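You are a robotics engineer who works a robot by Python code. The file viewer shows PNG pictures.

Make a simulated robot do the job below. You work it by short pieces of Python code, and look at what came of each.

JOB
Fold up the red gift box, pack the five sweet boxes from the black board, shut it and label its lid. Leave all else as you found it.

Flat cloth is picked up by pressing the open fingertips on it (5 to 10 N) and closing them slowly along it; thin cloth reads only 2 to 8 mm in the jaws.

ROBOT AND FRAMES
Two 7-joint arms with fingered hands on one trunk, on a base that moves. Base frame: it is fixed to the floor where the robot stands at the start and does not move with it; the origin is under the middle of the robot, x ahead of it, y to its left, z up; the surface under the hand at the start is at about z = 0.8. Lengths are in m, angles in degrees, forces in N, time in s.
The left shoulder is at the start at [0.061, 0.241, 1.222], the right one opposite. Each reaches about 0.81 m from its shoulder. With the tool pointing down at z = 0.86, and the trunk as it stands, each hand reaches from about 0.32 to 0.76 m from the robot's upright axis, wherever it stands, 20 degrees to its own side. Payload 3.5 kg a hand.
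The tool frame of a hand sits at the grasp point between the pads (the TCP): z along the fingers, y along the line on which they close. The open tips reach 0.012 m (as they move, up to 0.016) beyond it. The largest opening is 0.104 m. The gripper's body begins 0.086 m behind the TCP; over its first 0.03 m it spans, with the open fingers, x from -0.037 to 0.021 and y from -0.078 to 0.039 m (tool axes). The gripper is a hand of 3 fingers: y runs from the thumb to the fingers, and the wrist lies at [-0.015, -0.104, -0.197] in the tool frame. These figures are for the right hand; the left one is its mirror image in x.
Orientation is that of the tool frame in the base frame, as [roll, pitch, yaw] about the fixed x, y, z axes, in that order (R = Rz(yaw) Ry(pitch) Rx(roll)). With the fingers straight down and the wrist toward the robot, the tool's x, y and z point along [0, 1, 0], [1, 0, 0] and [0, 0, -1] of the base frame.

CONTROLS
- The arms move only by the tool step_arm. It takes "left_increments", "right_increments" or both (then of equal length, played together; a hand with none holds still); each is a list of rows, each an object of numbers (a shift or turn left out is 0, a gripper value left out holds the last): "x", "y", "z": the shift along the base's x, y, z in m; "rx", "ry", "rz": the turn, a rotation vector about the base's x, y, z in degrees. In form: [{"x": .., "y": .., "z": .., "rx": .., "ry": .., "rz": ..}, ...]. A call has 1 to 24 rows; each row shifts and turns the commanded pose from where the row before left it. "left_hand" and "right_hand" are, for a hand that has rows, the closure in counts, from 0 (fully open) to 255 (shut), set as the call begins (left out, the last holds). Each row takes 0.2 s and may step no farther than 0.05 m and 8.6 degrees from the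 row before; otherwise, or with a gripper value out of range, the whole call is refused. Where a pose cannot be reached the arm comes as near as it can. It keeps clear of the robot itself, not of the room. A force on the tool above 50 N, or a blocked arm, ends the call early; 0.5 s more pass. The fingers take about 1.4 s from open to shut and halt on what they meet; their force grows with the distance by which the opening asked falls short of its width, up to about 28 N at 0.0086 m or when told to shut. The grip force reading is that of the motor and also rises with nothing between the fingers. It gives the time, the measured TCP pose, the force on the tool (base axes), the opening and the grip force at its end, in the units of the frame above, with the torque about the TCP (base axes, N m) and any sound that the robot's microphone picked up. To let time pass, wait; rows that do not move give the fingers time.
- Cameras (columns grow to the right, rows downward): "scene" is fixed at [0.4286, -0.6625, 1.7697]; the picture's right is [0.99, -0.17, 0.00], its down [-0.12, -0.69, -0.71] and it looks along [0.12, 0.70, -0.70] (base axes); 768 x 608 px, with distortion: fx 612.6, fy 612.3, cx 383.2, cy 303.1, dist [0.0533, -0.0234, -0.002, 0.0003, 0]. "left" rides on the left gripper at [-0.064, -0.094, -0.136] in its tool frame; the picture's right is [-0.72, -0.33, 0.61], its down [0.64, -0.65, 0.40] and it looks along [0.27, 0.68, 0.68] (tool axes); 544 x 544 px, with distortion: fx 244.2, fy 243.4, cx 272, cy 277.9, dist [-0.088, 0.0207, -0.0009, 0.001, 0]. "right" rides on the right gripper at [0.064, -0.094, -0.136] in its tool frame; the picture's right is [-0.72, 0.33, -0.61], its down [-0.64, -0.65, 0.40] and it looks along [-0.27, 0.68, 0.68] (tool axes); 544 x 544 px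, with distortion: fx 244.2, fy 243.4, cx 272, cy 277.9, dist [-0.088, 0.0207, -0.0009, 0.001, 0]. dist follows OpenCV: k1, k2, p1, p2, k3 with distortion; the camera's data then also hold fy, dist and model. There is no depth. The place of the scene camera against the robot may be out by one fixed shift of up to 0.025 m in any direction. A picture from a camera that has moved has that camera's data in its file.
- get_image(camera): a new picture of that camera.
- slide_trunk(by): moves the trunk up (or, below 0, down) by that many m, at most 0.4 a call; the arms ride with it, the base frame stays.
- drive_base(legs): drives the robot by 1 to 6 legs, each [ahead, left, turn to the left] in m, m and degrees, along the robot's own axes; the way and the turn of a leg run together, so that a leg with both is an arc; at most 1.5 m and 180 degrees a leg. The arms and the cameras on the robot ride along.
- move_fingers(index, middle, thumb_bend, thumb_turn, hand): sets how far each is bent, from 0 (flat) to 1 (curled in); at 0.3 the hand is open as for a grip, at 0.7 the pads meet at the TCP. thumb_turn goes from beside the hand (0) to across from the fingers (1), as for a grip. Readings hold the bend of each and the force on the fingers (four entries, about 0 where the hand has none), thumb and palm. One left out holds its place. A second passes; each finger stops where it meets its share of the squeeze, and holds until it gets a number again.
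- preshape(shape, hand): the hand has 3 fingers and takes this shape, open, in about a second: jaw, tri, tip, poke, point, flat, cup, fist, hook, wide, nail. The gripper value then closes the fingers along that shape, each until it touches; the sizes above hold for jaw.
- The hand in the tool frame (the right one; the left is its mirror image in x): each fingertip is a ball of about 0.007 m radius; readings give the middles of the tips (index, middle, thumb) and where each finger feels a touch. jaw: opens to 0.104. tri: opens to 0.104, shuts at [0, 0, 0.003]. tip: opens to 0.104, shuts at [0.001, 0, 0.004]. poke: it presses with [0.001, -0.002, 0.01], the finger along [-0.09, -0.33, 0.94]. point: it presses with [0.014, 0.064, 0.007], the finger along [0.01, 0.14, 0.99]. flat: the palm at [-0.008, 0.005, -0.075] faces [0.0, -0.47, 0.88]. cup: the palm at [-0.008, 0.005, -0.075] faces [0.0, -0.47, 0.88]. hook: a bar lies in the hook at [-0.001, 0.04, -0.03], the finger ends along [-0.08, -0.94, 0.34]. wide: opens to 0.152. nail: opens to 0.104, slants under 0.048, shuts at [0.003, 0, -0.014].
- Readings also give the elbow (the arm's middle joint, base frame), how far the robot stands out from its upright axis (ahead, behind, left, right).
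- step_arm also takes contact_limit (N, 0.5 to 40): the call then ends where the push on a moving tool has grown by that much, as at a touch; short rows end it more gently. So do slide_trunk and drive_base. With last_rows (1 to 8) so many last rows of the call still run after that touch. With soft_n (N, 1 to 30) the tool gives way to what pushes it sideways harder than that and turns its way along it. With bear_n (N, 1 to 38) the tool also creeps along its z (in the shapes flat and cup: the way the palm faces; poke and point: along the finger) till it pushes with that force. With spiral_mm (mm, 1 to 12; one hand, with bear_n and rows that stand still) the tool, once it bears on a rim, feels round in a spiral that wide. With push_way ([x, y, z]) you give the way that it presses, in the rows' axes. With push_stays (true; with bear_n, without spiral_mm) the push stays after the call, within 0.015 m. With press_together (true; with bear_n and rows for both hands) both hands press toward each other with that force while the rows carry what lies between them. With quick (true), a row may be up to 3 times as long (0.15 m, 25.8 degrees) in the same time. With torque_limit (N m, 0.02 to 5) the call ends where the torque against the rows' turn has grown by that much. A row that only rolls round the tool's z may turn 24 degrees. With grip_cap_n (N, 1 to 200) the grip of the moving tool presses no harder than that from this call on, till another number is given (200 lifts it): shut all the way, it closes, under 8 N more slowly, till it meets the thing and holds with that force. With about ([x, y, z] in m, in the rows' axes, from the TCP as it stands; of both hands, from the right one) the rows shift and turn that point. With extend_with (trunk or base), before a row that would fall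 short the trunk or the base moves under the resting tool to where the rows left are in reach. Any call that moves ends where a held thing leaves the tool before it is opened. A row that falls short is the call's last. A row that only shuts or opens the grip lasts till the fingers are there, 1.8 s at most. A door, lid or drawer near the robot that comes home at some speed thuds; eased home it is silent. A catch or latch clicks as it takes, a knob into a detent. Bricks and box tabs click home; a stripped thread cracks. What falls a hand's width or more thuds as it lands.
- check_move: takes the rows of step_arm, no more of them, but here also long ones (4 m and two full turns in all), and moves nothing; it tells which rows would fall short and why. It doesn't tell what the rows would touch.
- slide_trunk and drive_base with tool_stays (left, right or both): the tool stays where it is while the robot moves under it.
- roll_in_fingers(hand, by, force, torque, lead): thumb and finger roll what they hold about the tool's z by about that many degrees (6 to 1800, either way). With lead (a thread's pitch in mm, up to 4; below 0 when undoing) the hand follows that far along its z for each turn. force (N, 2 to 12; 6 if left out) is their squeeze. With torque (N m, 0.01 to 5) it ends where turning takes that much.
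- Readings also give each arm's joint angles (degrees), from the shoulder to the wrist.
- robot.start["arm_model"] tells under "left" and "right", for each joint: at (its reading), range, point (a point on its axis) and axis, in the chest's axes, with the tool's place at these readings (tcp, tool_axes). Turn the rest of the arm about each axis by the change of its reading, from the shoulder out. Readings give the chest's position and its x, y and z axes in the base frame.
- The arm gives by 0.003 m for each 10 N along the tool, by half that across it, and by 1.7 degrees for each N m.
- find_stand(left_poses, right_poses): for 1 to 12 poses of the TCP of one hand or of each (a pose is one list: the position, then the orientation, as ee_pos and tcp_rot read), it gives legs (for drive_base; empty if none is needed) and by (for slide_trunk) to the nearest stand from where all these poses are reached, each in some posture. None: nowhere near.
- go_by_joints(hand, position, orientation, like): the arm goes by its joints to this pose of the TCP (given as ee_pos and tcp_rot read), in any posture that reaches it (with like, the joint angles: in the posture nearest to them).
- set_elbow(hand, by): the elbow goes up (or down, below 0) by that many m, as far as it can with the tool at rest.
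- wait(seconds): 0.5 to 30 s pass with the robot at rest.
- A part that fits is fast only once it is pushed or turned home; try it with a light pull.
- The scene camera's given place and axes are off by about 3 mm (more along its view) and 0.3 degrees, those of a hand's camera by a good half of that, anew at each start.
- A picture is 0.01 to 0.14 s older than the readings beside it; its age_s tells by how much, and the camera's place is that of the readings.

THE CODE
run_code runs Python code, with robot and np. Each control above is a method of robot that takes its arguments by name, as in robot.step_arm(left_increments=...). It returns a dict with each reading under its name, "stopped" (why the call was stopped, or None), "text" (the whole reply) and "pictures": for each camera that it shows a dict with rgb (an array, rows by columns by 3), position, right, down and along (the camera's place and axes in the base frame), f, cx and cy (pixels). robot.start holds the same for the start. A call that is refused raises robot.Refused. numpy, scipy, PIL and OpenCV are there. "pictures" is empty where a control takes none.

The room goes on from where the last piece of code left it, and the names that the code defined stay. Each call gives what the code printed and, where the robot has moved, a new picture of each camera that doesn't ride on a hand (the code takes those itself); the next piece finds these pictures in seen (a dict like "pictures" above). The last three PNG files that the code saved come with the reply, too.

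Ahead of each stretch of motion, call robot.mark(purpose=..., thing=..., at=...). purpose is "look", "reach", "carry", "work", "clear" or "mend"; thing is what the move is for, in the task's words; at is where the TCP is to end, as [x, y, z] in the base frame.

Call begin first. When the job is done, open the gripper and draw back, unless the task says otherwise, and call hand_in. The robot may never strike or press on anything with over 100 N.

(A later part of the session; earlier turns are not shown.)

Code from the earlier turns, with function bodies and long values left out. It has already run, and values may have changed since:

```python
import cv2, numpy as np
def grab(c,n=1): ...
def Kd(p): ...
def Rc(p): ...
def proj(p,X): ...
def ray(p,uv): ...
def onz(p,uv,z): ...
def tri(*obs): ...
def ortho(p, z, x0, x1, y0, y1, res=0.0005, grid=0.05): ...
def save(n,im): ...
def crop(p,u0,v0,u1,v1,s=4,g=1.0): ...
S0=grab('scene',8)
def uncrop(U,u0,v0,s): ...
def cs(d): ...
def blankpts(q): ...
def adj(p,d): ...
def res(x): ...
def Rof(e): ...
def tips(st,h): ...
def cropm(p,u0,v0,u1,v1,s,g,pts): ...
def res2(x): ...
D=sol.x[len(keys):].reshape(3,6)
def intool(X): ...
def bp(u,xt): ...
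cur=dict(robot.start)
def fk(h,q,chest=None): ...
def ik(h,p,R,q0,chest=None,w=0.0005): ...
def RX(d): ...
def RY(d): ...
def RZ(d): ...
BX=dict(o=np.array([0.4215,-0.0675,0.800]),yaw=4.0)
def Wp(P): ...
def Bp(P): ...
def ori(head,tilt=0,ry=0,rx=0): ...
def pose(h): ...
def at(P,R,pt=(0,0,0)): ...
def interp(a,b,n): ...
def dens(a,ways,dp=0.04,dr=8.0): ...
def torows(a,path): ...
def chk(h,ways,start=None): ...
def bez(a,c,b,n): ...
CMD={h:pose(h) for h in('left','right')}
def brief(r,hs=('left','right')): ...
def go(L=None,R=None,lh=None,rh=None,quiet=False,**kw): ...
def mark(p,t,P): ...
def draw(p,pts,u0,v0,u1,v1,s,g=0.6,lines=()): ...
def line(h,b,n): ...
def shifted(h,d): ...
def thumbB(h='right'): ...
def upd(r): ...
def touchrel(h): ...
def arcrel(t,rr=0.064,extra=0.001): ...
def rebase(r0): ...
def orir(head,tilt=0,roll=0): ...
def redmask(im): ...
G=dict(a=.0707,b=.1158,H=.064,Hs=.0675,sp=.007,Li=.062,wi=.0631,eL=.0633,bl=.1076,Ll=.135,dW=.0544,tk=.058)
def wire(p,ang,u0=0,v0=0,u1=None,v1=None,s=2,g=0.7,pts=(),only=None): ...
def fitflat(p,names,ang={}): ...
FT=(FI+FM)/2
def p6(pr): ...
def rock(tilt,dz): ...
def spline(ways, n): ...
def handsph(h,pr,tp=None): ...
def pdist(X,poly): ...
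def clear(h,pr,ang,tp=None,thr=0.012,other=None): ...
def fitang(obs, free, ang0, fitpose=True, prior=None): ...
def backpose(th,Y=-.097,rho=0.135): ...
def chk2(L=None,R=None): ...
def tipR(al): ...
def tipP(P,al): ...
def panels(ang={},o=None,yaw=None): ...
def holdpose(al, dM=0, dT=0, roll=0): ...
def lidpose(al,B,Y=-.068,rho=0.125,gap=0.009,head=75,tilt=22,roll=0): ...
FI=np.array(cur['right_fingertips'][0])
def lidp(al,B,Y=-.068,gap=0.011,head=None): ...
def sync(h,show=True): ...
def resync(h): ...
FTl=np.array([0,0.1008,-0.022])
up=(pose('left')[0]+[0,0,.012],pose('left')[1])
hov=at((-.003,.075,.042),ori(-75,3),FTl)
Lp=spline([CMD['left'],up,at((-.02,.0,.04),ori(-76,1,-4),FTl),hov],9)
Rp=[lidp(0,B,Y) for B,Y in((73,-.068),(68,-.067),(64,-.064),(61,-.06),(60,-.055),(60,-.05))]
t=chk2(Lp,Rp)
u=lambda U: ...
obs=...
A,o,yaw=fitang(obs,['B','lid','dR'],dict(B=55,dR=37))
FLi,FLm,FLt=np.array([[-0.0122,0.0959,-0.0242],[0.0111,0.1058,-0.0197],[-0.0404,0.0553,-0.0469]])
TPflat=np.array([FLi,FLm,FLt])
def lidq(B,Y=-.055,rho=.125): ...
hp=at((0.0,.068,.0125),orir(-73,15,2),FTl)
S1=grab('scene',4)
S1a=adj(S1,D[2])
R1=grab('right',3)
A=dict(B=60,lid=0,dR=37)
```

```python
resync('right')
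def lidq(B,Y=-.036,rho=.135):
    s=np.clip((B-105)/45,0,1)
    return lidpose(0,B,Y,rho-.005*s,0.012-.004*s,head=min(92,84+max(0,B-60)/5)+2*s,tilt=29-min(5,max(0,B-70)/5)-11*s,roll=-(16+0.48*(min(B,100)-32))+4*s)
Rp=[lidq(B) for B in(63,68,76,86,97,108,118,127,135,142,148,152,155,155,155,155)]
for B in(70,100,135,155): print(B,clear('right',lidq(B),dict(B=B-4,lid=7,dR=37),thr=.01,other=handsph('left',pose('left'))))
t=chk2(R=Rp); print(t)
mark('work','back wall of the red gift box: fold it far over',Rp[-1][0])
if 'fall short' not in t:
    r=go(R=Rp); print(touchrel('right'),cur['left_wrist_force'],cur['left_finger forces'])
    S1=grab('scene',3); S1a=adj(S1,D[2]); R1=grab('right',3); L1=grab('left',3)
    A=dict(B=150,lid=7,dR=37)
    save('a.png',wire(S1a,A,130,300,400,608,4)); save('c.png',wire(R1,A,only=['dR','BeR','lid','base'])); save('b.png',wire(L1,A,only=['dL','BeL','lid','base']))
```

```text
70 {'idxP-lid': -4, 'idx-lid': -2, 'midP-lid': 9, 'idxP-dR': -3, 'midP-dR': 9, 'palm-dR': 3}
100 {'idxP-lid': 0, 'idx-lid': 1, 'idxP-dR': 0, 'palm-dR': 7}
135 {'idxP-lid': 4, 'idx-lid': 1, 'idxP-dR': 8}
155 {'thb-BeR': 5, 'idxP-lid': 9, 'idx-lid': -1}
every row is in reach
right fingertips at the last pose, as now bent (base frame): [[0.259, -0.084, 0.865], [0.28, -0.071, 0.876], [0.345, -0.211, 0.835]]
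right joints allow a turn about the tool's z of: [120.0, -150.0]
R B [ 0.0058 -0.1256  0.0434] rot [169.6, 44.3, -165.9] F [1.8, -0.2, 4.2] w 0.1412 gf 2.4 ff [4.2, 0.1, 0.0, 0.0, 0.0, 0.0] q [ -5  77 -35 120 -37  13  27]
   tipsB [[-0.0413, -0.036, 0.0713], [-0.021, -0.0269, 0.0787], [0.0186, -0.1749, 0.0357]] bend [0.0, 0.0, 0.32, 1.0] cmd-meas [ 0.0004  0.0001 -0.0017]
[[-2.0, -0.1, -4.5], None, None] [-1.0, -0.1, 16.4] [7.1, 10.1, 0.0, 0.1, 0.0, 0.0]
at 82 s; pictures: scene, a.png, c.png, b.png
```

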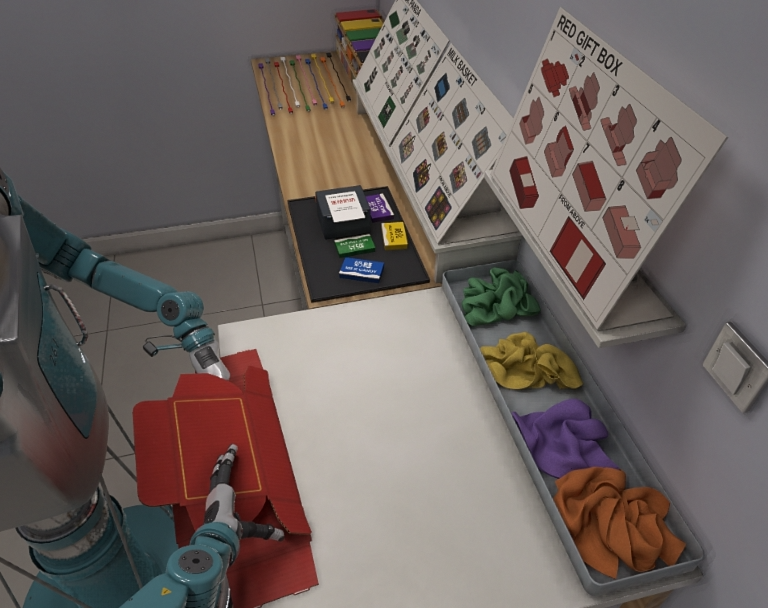

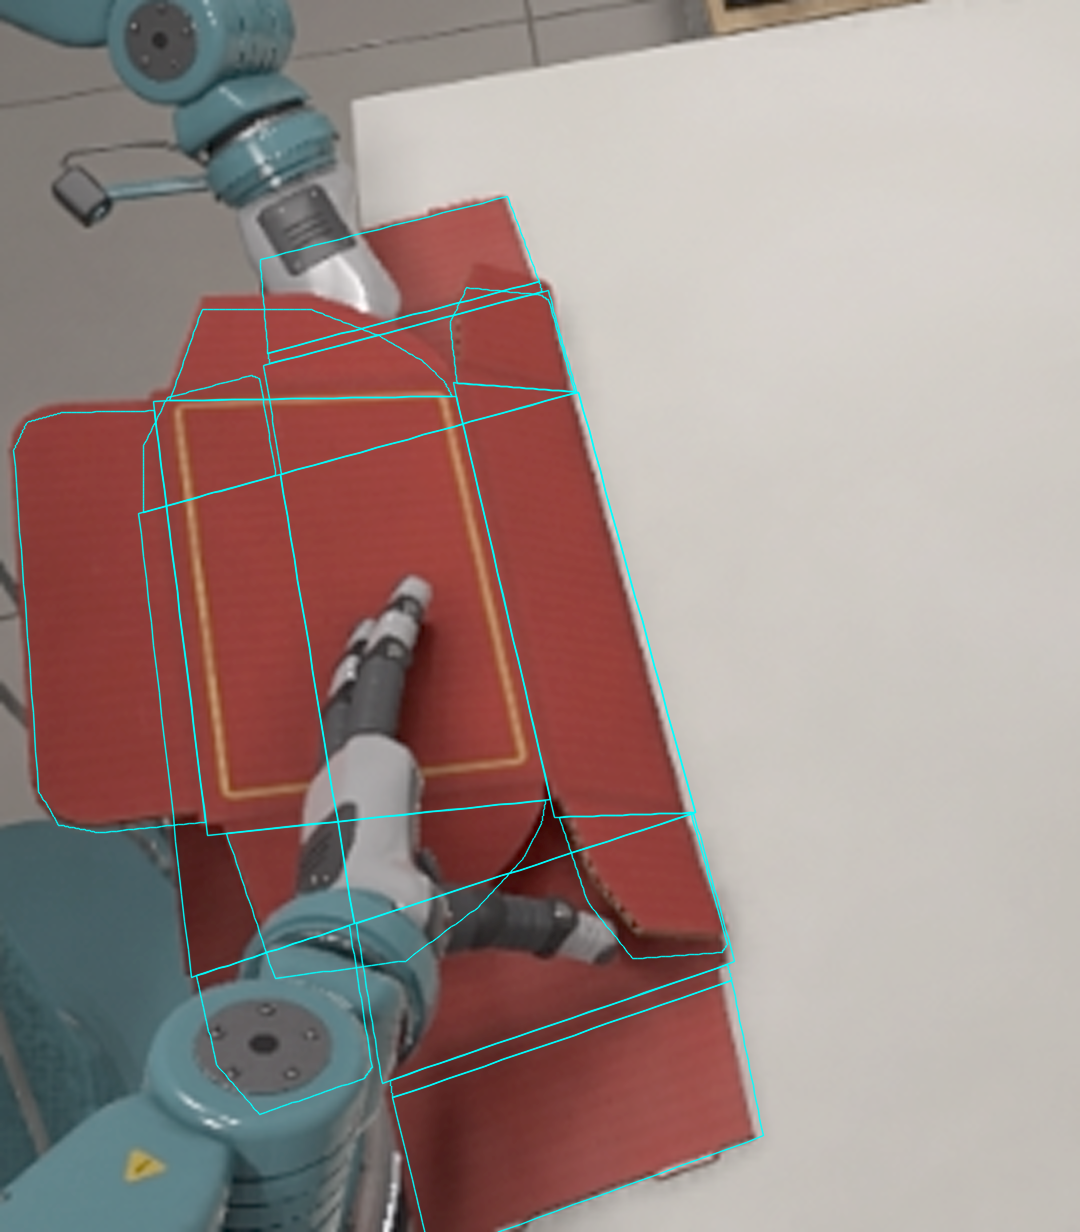

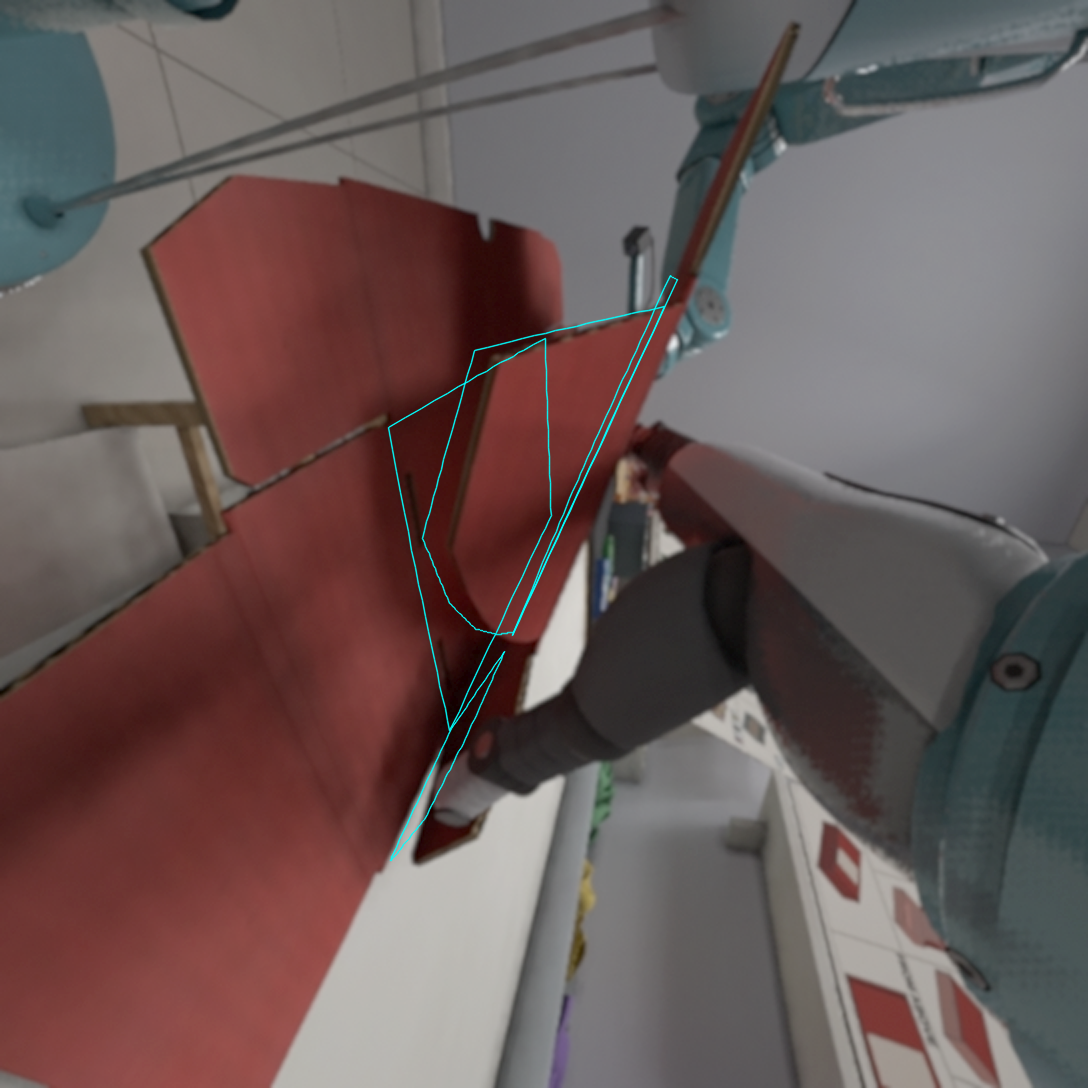

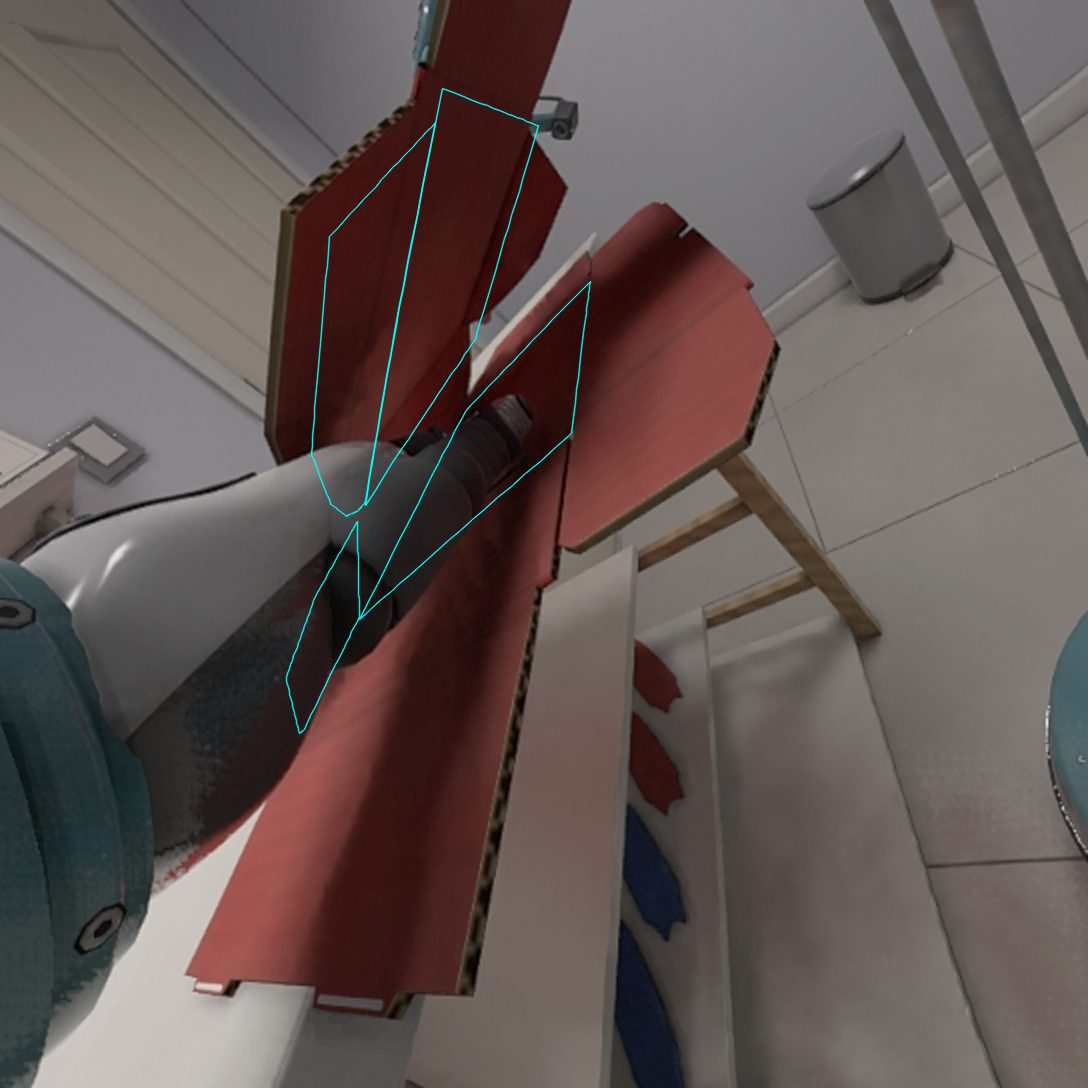

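```python
import inspect, time
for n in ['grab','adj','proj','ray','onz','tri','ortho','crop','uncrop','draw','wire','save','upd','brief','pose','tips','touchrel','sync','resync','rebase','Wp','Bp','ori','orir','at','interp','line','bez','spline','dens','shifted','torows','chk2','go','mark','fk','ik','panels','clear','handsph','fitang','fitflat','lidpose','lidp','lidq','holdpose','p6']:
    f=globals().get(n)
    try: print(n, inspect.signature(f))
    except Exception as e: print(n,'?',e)
print(G); print(BX)
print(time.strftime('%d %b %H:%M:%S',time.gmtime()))
Sx=adj(grab('scene'),D[2])
save('s',crop(Sx,250,250,620,600,3))
print(list(cur.keys()))
```

```text
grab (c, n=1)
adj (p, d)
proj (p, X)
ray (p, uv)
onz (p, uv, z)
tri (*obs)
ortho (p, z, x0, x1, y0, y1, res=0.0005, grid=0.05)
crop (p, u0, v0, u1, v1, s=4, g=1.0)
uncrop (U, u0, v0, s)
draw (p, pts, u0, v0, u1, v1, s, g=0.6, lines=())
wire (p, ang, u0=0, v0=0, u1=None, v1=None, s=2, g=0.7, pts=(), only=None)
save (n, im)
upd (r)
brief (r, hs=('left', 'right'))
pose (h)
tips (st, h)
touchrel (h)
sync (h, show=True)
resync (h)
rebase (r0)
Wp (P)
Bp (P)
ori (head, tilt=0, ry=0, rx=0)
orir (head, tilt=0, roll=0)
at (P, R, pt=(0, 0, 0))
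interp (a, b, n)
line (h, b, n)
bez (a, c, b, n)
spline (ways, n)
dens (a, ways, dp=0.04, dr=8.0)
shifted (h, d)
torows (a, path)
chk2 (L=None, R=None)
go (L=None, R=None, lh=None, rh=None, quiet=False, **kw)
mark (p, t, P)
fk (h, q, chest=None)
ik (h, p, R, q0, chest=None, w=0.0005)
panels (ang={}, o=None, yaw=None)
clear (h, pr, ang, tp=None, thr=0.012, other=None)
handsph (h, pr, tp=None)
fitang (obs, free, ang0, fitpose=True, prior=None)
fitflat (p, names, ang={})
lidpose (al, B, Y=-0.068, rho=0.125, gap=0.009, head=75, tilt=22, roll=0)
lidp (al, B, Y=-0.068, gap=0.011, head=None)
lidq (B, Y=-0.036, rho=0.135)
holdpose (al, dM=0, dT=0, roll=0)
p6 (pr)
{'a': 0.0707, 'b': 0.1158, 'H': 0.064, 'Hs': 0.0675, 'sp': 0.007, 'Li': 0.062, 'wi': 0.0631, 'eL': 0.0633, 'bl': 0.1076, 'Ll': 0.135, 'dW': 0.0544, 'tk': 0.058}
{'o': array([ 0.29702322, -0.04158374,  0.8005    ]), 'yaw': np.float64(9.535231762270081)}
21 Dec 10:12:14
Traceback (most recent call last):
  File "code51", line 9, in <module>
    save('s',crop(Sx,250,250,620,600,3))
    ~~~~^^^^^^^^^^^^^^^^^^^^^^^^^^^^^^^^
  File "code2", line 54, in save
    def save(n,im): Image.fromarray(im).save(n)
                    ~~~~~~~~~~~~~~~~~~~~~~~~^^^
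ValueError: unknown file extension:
at 82 s; pictures: none, as the robot has not moved
```

```python
save('s.png',crop(Sx,200,170,640,600,2))
Lx=grab('left'); Rx=grab('right')
save('l.png',crop(Lx,0,0,544,544,2)); save('r.png',crop(Rx,0,0,544,544,2))
print(list(cur.keys()))
print(cur['text'][:3000])
print(D)
```

```text
['stopped', 'text', 'time_s', 'left_ee_pos', 'left_tcp_rot', 'left_wrist_force', 'left_wrist_torque', 'left_width', 'left_finger_force', 'left_shape', 'left_bend', 'left_finger forces', 'left_fingertips', 'left_joint angles', 'left_elbow', 'right_ee_pos', 'right_tcp_rot', 'right_wrist_force', 'right_wrist_torque', 'right_width', 'right_finger_force', 'right_shape', 'right_bend', 'right_finger forces', 'right_fingertips', 'right_joint angles', 'right_elbow', 'trunk travel left (down, up)', 'robot x, y, heading', 'stands out', 'chest position', 'chest axes', 'pictures', 'arm_model', "left joints allow a turn about the tool's z of", "right joints allow a turn about the tool's z of", 'stopped in row 6 (left hand)', 'left_still pressing with', 'stopped in row 6 (right hand)', 'stopped in row 7 (right hand)', 'left_mean force', 'right_mean force', 'left_touch', 'right_touch']
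time_s: 82.2
left_ee_pos: [0.2495, 0.1047, 0.7546]
left_tcp_rot: [160.9, -2.2, 26.4]
left_wrist_force: [-1.0, -0.1, 16.4]
left_mean force: [-1.21, 0.07, 17.32]
left_still pressing with: 16
left_wrist_torque: [-1.38, -0.72, -0.12]
left_width: 0.0962
left_finger_force: 0.0
left_shape: flat
left_bend: [0.0, 0.0, 0.32, 0.0]
left_finger forces: [7.1, 10.1, 0.0, 0.1, 0.0, 0.0]
left_fingertips: [[-0.0117, 0.0956, -0.0234], [0.0107, 0.1064, -0.0199], [-0.0402, 0.0567, -0.0477]]
left_touch: [[-0.0117, 0.0945, -0.0203], [0.0109, 0.1048, -0.0159], -]
left_joint angles: [12.4, 32.6, -46.4, 104.3, 64.9, -38.0, -50.9]
left_elbow: [-0.0477, 0.3984, 0.9622]
right_ee_pos: [0.3236, -0.1645, 0.8439]
right_tcp_rot: [169.6, 44.3, -165.9]
right_wrist_force: [1.8, -0.2, 4.2]
right_mean force: [2.58, -1.34, 4.08]
right_wrist_torque: [0.34, 0.31, -0.11]
right_width: 0.1412
right_finger_force: 2.4
right_shape: fingers
right_bend: [0.0, 0.0, 0.32, 1.0]
right_finger forces: [4.2, 0.1, 0.0, 0.0, 0.0, 0.0]
right_fingertips: [[0.009, 0.1002, -0.0302], [-0.0111, 0.1058, -0.0197], [-0.0009, -0.0514, 0.0024]]
right_touch: [[0.0136, 0.0999, -0.0284], -, -]
right_joint angles: [-4.7, 77.2, -35.3, 120.2, -36.9, 13.2, 27.3]
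right_elbow: [0.1047, -0.5042, 1.135]
right joints allow a turn about the tool's z of: [120.0, -150.0]
trunk travel left (down, up): [-0.318, 0.436]
robot x, y, heading: [-0.0704, 0.0021, 12.2]
stands out: [0.377, 0.24, 0.461, 0.602]
chest position: [-0.0333, 0.009, 1.224]
chest axes: [[0.9718, 0.2073, -0.1124], [-0.2086, 0.978, 0.0], [0.1099, 0.0235, 0.9937]]
[[ 0.000839   -0.00090261 -0.00247719  0.00344947  0.00067304 -0.00026661]
 [-0.0004003   0.00251082  0.00202934 -0.00178441  0.00149962 -0.00518047]
 [ 0.00212786 -0.00259964 -0.0049639   0.00079997  0.00029103 -0.00283315]]
at 82 s; pictures: s.png, l.png, r.png
```

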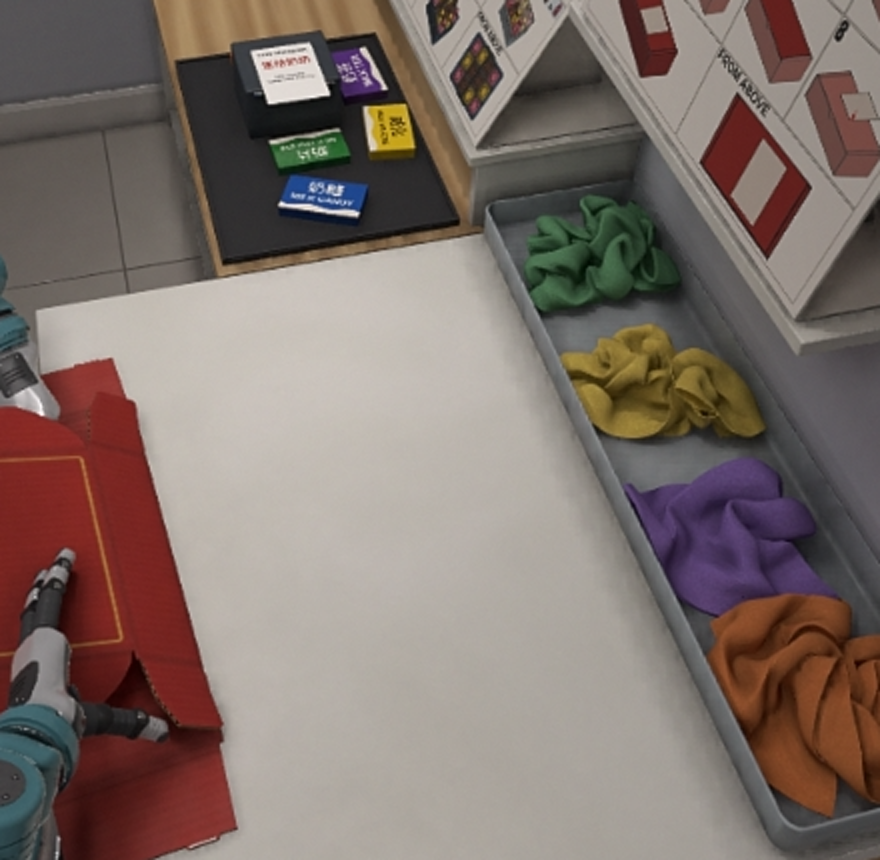

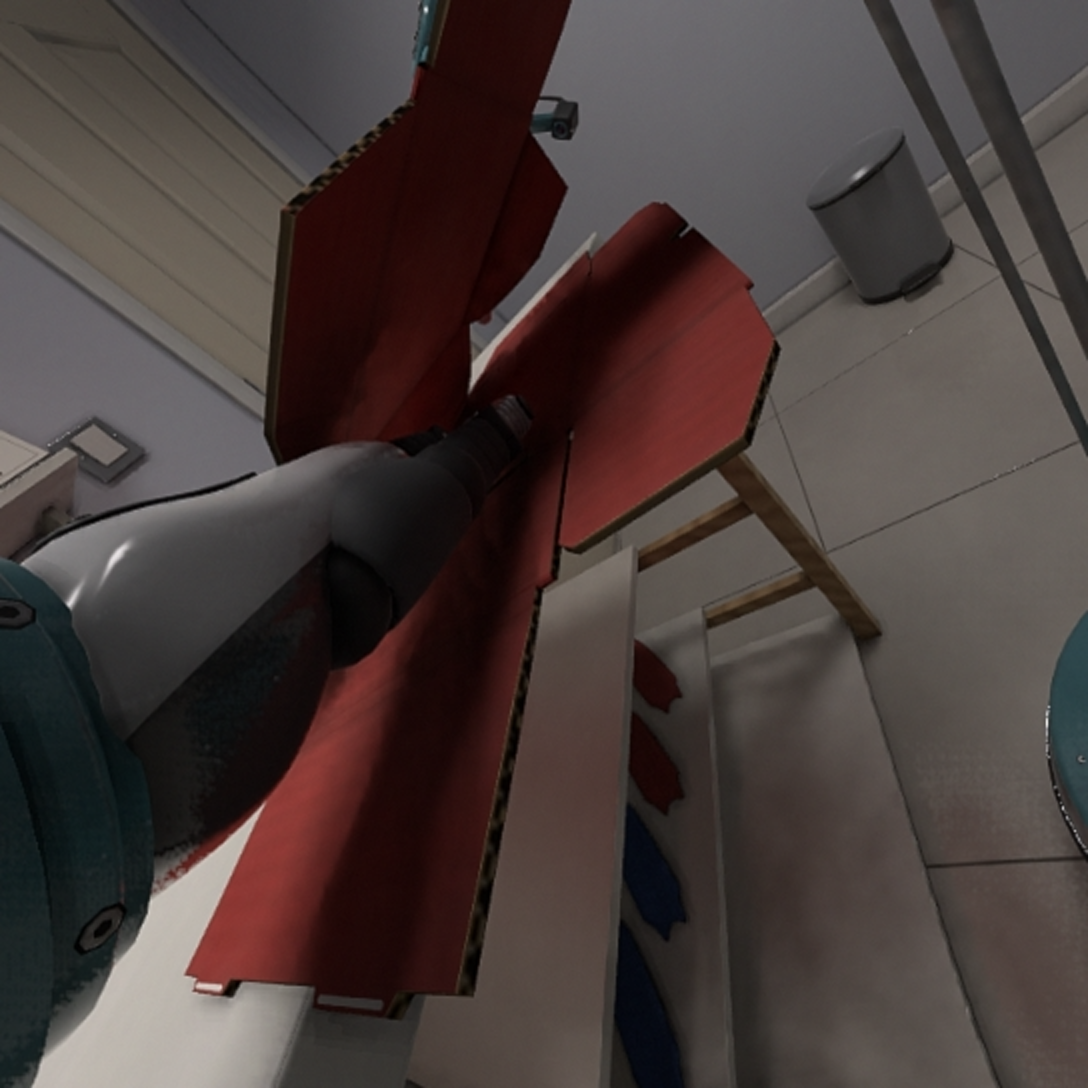

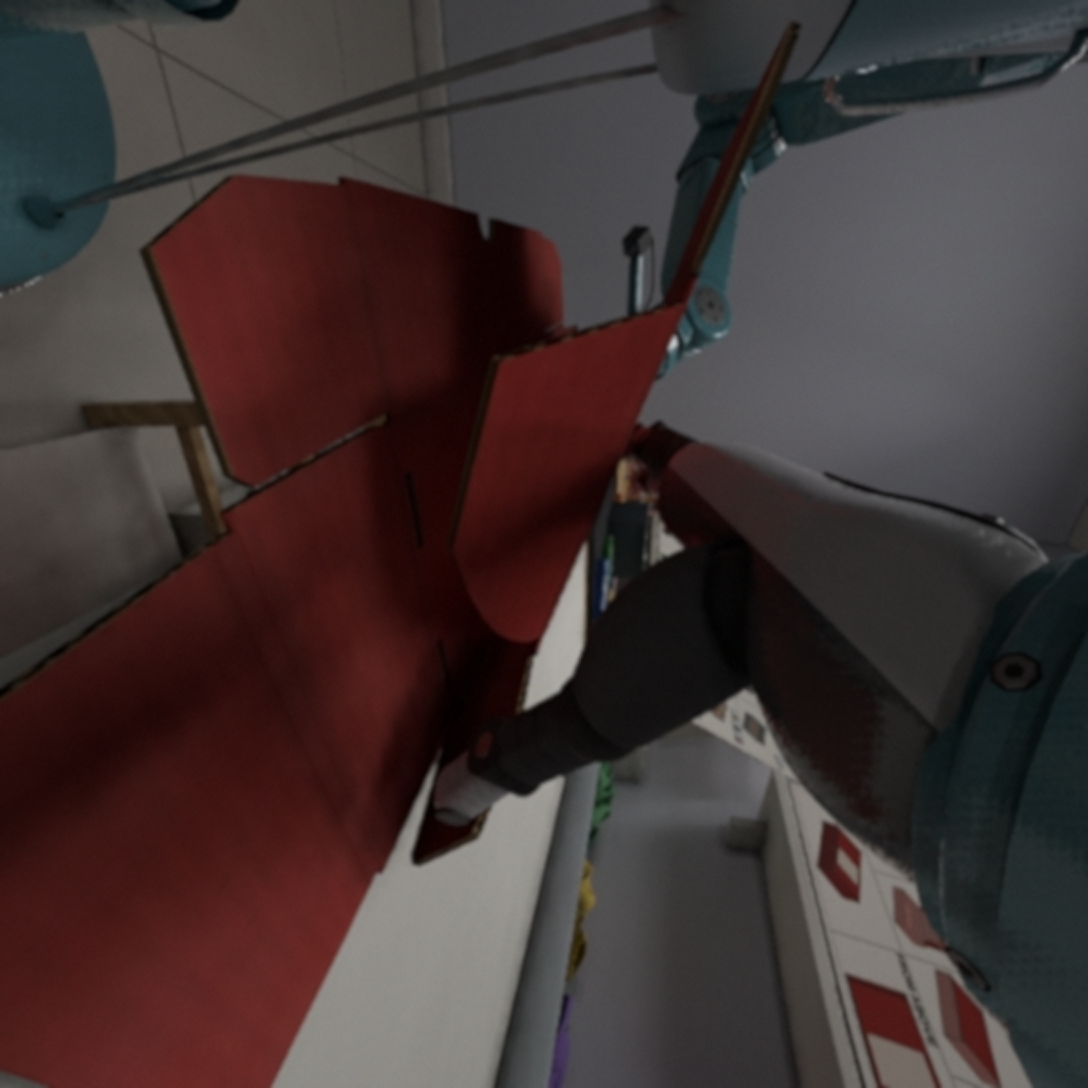

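```python
save('s.png',crop(Sx,0,0,768,608,1.6))
save('s0.png',crop(S0,380,0,768,380,3))
for B in (155,145,130,115,100,85):
    pr=lidq(B); print(B,np.round(p6(pr),3), np.round(Bp(pr[0]+pr[1]@FI),3), np.round(Bp(pr[0]+pr[1]@FT),3))
print(np.round(p6(pose('right')),3), np.round(p6(CMD['right']),3))
print({k:(np.round(v,4) if not isinstance(v,dict) else v) for k,v in panels({'B':150}).items()} if isinstance(panels({'B':150}),dict) else panels({'B':150}))
```

```text
155 [ 3.24000e-01 -1.64000e-01  8.42000e-01  1.70941e+02  4.45020e+01
 -1.64852e+02] [-0.044 -0.036  0.063] [-0.03  -0.033  0.068]
145 [ 3.37000e-01 -1.61000e-01  8.61000e-01  1.69558e+02  4.49600e+01
 -1.65122e+02] [-0.031 -0.036  0.083] [-0.017 -0.032  0.088]
130 [ 3.65000e-01 -1.53000e-01  8.83000e-01  1.65375e+02  4.63290e+01
 -1.65957e+02] [-0.007 -0.036  0.109] [ 0.007 -0.032  0.114]
115 [ 3.98000e-01 -1.44000e-01  8.98000e-01  1.61133e+02  4.76940e+01
 -1.66832e+02] [ 0.024 -0.036  0.127] [ 0.038 -0.032  0.133]
100 [ 4.3500e-01 -1.3500e-01  9.0500e-01  1.5827e+02  4.8600e+01 -1.6744e+02] [ 0.059 -0.036  0.136] [ 0.072 -0.032  0.142]
85 [ 4.64000e-01 -1.29000e-01  8.91000e-01  1.53117e+02  4.14320e+01
 -1.71799e+02] [ 0.094 -0.036  0.134] [ 0.108 -0.032  0.139]
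[ 3.240e-01 -1.640e-01  8.440e-01  1.696e+02  4.430e+01 -1.659e+02] [ 3.24000e-01 -1.64000e-01  8.42000e-01  1.70941e+02  4.45020e+01
 -1.64852e+02]
{'base': array([[ 0.3476,  0.0843,  0.8017],
       [ 0.3859, -0.1441,  0.8017],
       [ 0.2465, -0.1675,  0.8017],
       [ 0.2081,  0.0609,  0.8017]]), 'B': array([[ 0.3476,  0.0843,  0.8017],
       [ 0.2929,  0.0751,  0.8337],
       [ 0.3313, -0.1533,  0.8337],
       [ 0.3859, -0.1441,  0.8017]]), 'BeL': array([[0.3459, 0.084 , 0.8027],
       [0.3359, 0.1432, 0.8027],
       [0.3324, 0.146 , 0.8044],
       [0.2986, 0.1403, 0.8242],
       [0.2914, 0.1138, 0.8308],
       [0.2946, 0.0754, 0.8327]]), 'BeR': array([[ 0.3842, -0.1444,  0.8027],
       [ 0.3942, -0.2035,  0.8027],
       [ 0.3917, -0.2073,  0.8044],
       [ 0.358 , -0.213 ,  0.8242],
       [ 0.3425, -0.1903,  0.8308],
       [ 0.333 , -0.153 ,  0.8327]]), 'F': array([[ 0.2081,  0.0609,  0.8017],
       [ 0.145 ,  0.0503,  0.8017],
       [ 0.1834, -0.1781,  0.8017],
       [ 0.2465, -0.1675,  0.8017]]), 'FeL': array([[0.2061, 0.0606, 0.8017],
       [0.1962, 0.1197, 0.8017],
       [0.1922, 0.1224, 0.8017],
       [0.1533, 0.1159, 0.8017],
       [0.1443, 0.0891, 0.8017],
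       [0.147 , 0.0506, 0.8017]]), 'FeR': array([[ 0.2445, -0.1678,  0.8017],
       [ 0.2544, -0.227 ,  0.8017],
       [ 0.2515, -0.2308,  0.8017],
       [ 0.2126, -0.2374,  0.8017],
       [ 0.1953, -0.215 ,  0.8017],
       [ 0.1853, -0.1778,  0.8017]]), 'lid': array([[ 0.2943,  0.0671,  0.8337],
       [ 0.179 ,  0.0477,  0.9012],
       [ 0.2146, -0.1645,  0.9012],
       [ 0.3299, -0.1452,  0.8337]]), 'dL': array([[0.2926, 0.0668, 0.8347],
       [0.2894, 0.0754, 0.8357],
       [0.2804, 0.087 , 0.8397],
       [0.2623, 0.1002, 0.8487],
       [0.2349, 0.1122, 0.8632],
       [0.1925, 0.1051, 0.888 ],
       [0.1849, 0.0487, 0.8977]]), 'oL': array([[0.3469, 0.0842, 0.8017],
       [0.3357, 0.1508, 0.8017],
       [0.1976, 0.1276, 0.8017],
       [0.2088, 0.061 , 0.8017]]), 'sL': array([[0.3327, 0.1503, 0.8017],
       [0.3316, 0.1572, 0.8017],
       [0.1994, 0.135 , 0.8017],
       [0.2006, 0.1281, 0.8017]]), 'iL': array([[0.3316, 0.1572, 0.8017],
       [0.3175, 0.2177, 0.8017],
       [0.193 , 0.1968, 0.8017],
       [0.1994, 0.135 , 0.8017]]), 'dR': array([[ 0.3282, -0.1455,  0.8347],
       [ 0.328 , -0.1546,  0.8357],
       [ 0.3233, -0.1686,  0.8397],
       [ 0.3106, -0.1869,  0.8487],
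       [ 0.2885, -0.2073,  0.8632],
       [ 0.2462, -0.2144,  0.888 ],
       [ 0.2206, -0.1635,  0.8977]]), 'oR': array([[ 0.3852, -0.1442,  0.8017],
       [ 0.3964, -0.2108,  0.8017],
       [ 0.2584, -0.2339,  0.8017],
       [ 0.2472, -0.1674,  0.8017]]), 'sR': array([[ 0.3935, -0.2113,  0.8017],
       [ 0.3946, -0.2182,  0.8017],
       [ 0.2625, -0.2404,  0.8017],
       [ 0.2613, -0.2335,  0.8017]]), 'iR': array([[ 0.3946, -0.2182,  0.8017],
       [ 0.401 , -0.2799,  0.8017],
       [ 0.2766, -0.3009,  0.8017],
       [ 0.2625, -0.2404,  0.8017]]), 'tuck': array([[ 0.1799,  0.0422,  0.9012],
       [ 0.1474,  0.0367,  0.9202],
       [ 0.1363,  0.0298,  0.9272],
       [ 0.1337,  0.0141,  0.9302],
       [ 0.1608, -0.1476,  0.9302],
       [ 0.1684, -0.1615,  0.9272],
       [ 0.1812, -0.1645,  0.9202],
       [ 0.2137, -0.159 ,  0.9012]])}
at 82 s; pictures: s.png, s0.png
```

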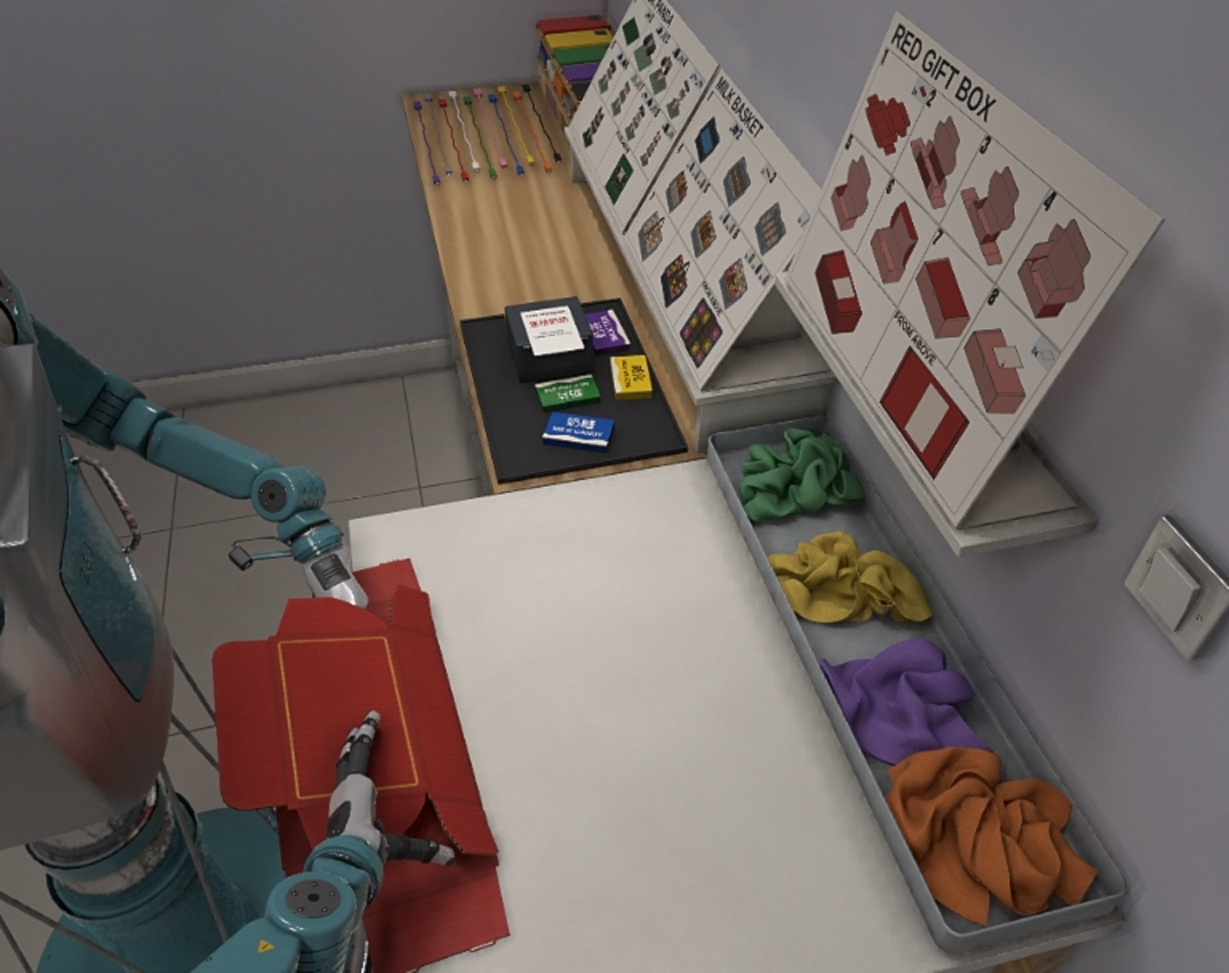

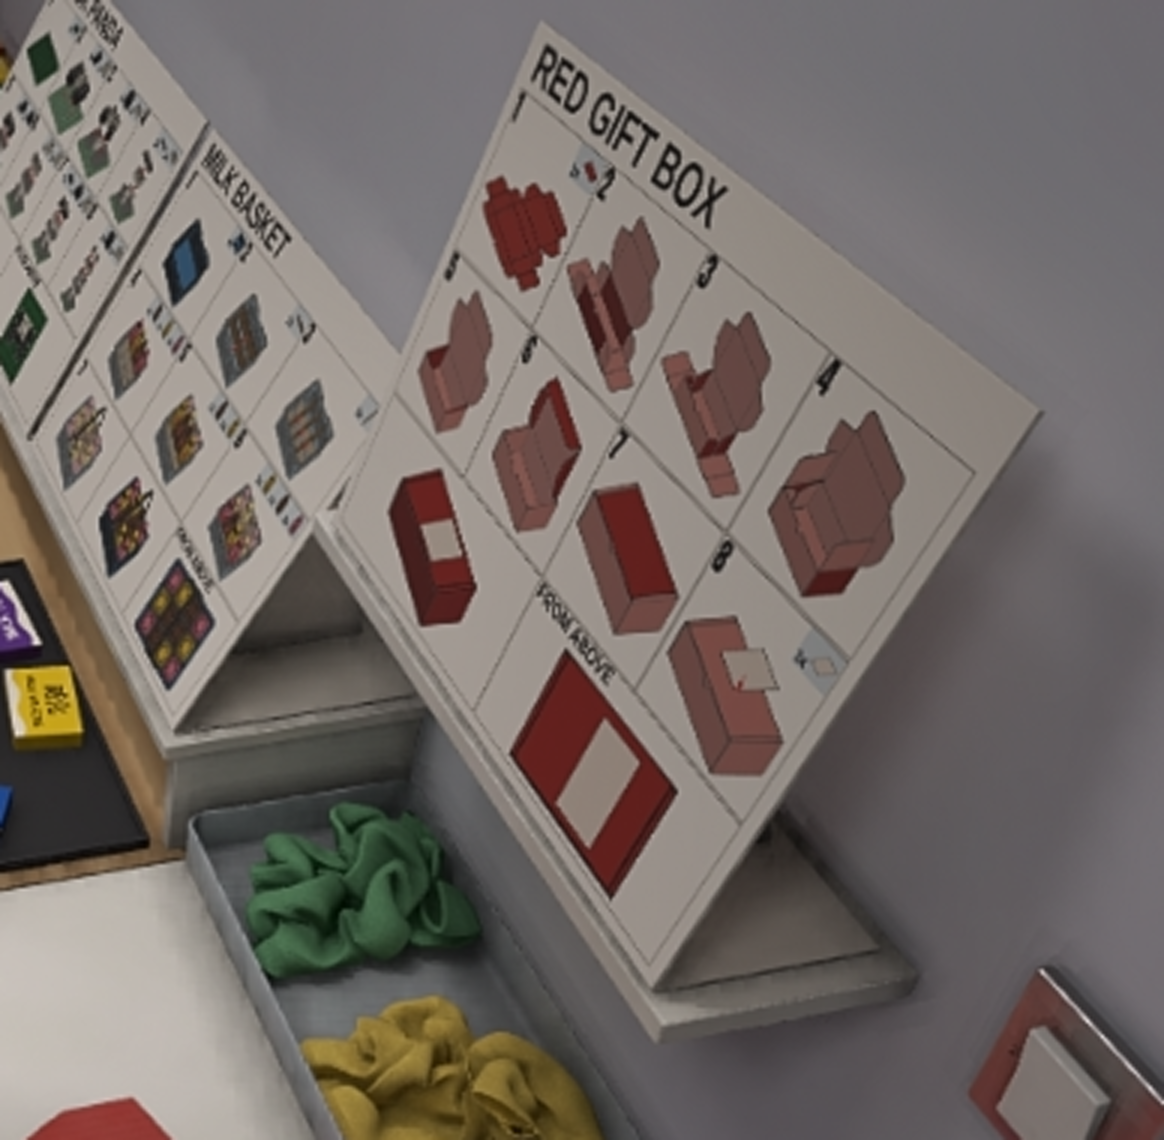

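```python
TPr=np.array(cur['right_fingertips']); 
print(Bp(pose('right')[0]+pose('right')[1]@TPr[2]))
for Bq,Bw in ((155,148),(145,141),(130,128),(115,114),(100,99),(90,96),(85,96)):
    pr=lidq(Bq)
    print(Bq,np.round(Bp(pr[0]+pr[1]@TPr[2]),3),clear('right',pr,{'B':Bw,'dR':37},tp=TPr,thr=0.015))
import dis
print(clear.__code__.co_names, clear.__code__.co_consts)
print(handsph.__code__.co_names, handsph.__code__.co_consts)
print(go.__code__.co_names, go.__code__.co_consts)
```

```text
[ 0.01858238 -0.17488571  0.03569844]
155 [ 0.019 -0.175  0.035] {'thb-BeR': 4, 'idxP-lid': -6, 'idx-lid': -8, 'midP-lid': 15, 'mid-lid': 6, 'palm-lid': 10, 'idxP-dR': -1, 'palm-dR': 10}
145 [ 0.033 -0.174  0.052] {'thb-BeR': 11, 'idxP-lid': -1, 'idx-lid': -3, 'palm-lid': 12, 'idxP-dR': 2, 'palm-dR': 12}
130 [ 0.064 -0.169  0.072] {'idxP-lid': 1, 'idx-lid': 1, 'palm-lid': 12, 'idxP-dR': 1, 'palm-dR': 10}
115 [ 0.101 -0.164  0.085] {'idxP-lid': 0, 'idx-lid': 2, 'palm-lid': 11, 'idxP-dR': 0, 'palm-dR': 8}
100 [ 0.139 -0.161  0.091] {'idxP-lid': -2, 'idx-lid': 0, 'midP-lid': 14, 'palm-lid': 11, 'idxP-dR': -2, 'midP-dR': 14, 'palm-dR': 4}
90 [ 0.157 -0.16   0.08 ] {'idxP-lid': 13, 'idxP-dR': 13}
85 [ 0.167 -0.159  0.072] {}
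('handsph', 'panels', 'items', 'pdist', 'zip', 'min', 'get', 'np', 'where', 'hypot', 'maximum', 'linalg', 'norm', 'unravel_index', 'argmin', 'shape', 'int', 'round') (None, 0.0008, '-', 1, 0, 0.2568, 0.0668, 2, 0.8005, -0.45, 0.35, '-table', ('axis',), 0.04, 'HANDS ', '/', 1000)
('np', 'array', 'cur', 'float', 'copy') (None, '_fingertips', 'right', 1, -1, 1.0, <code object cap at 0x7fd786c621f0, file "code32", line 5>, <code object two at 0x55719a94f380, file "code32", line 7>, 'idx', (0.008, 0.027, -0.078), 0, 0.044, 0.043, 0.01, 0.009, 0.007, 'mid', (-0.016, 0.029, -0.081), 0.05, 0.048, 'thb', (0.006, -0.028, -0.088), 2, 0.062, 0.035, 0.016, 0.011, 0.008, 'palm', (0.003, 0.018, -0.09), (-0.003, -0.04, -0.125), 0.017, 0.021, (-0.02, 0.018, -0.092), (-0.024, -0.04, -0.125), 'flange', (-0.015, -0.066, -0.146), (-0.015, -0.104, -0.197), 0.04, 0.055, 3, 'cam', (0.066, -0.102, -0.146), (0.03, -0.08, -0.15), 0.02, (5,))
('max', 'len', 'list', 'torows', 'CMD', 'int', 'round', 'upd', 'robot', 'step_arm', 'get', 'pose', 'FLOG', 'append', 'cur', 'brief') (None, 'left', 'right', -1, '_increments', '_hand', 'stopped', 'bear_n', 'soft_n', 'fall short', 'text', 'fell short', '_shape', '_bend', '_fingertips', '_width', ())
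at 82 s; pictures: none, as the robot has not moved
```

```python
path=[lidq(B) for B in (148,140,131,122,113,104,96,90,85)]
mark('clear','red gift box back wall',Bp(path[-1][0]))
r=go(R=path)
Sx=adj(grab('scene'),D[2]); Lx=grab('left'); Rx=grab('right')
save('s.png',wire(Sx,{'B':95,'dR':37},100,250,400,600,3.2))
save('l.png',crop(Lx,0,0,544,544,2)); save('r.png',crop(Rx,0,0,544,544,2))
```

```text
right joints allow a turn about the tool's z of: [160.0, -180.0]
R B [ 0.1495 -0.113   0.0905] rot [153.1, 41.3, -171.5] F [-0.3, -0.1, -0.4] w 0.1411 gf 0.3 ff [0.4, 0.0, 0.1, 0.0, 0.0, 0.0] q [ 32  58 -43  89 -43  46  46]
   tipsB [[0.0931, -0.0357, 0.1351], [0.1162, -0.027, 0.147], [0.1671, -0.1587, 0.0708]] bend [0.0, 0.0, 0.32, 1.0] cmd-meas [ 0.0006 -0.0002  0.0003]
at 85 s; pictures: scene, s.png, l.png, r.png
```

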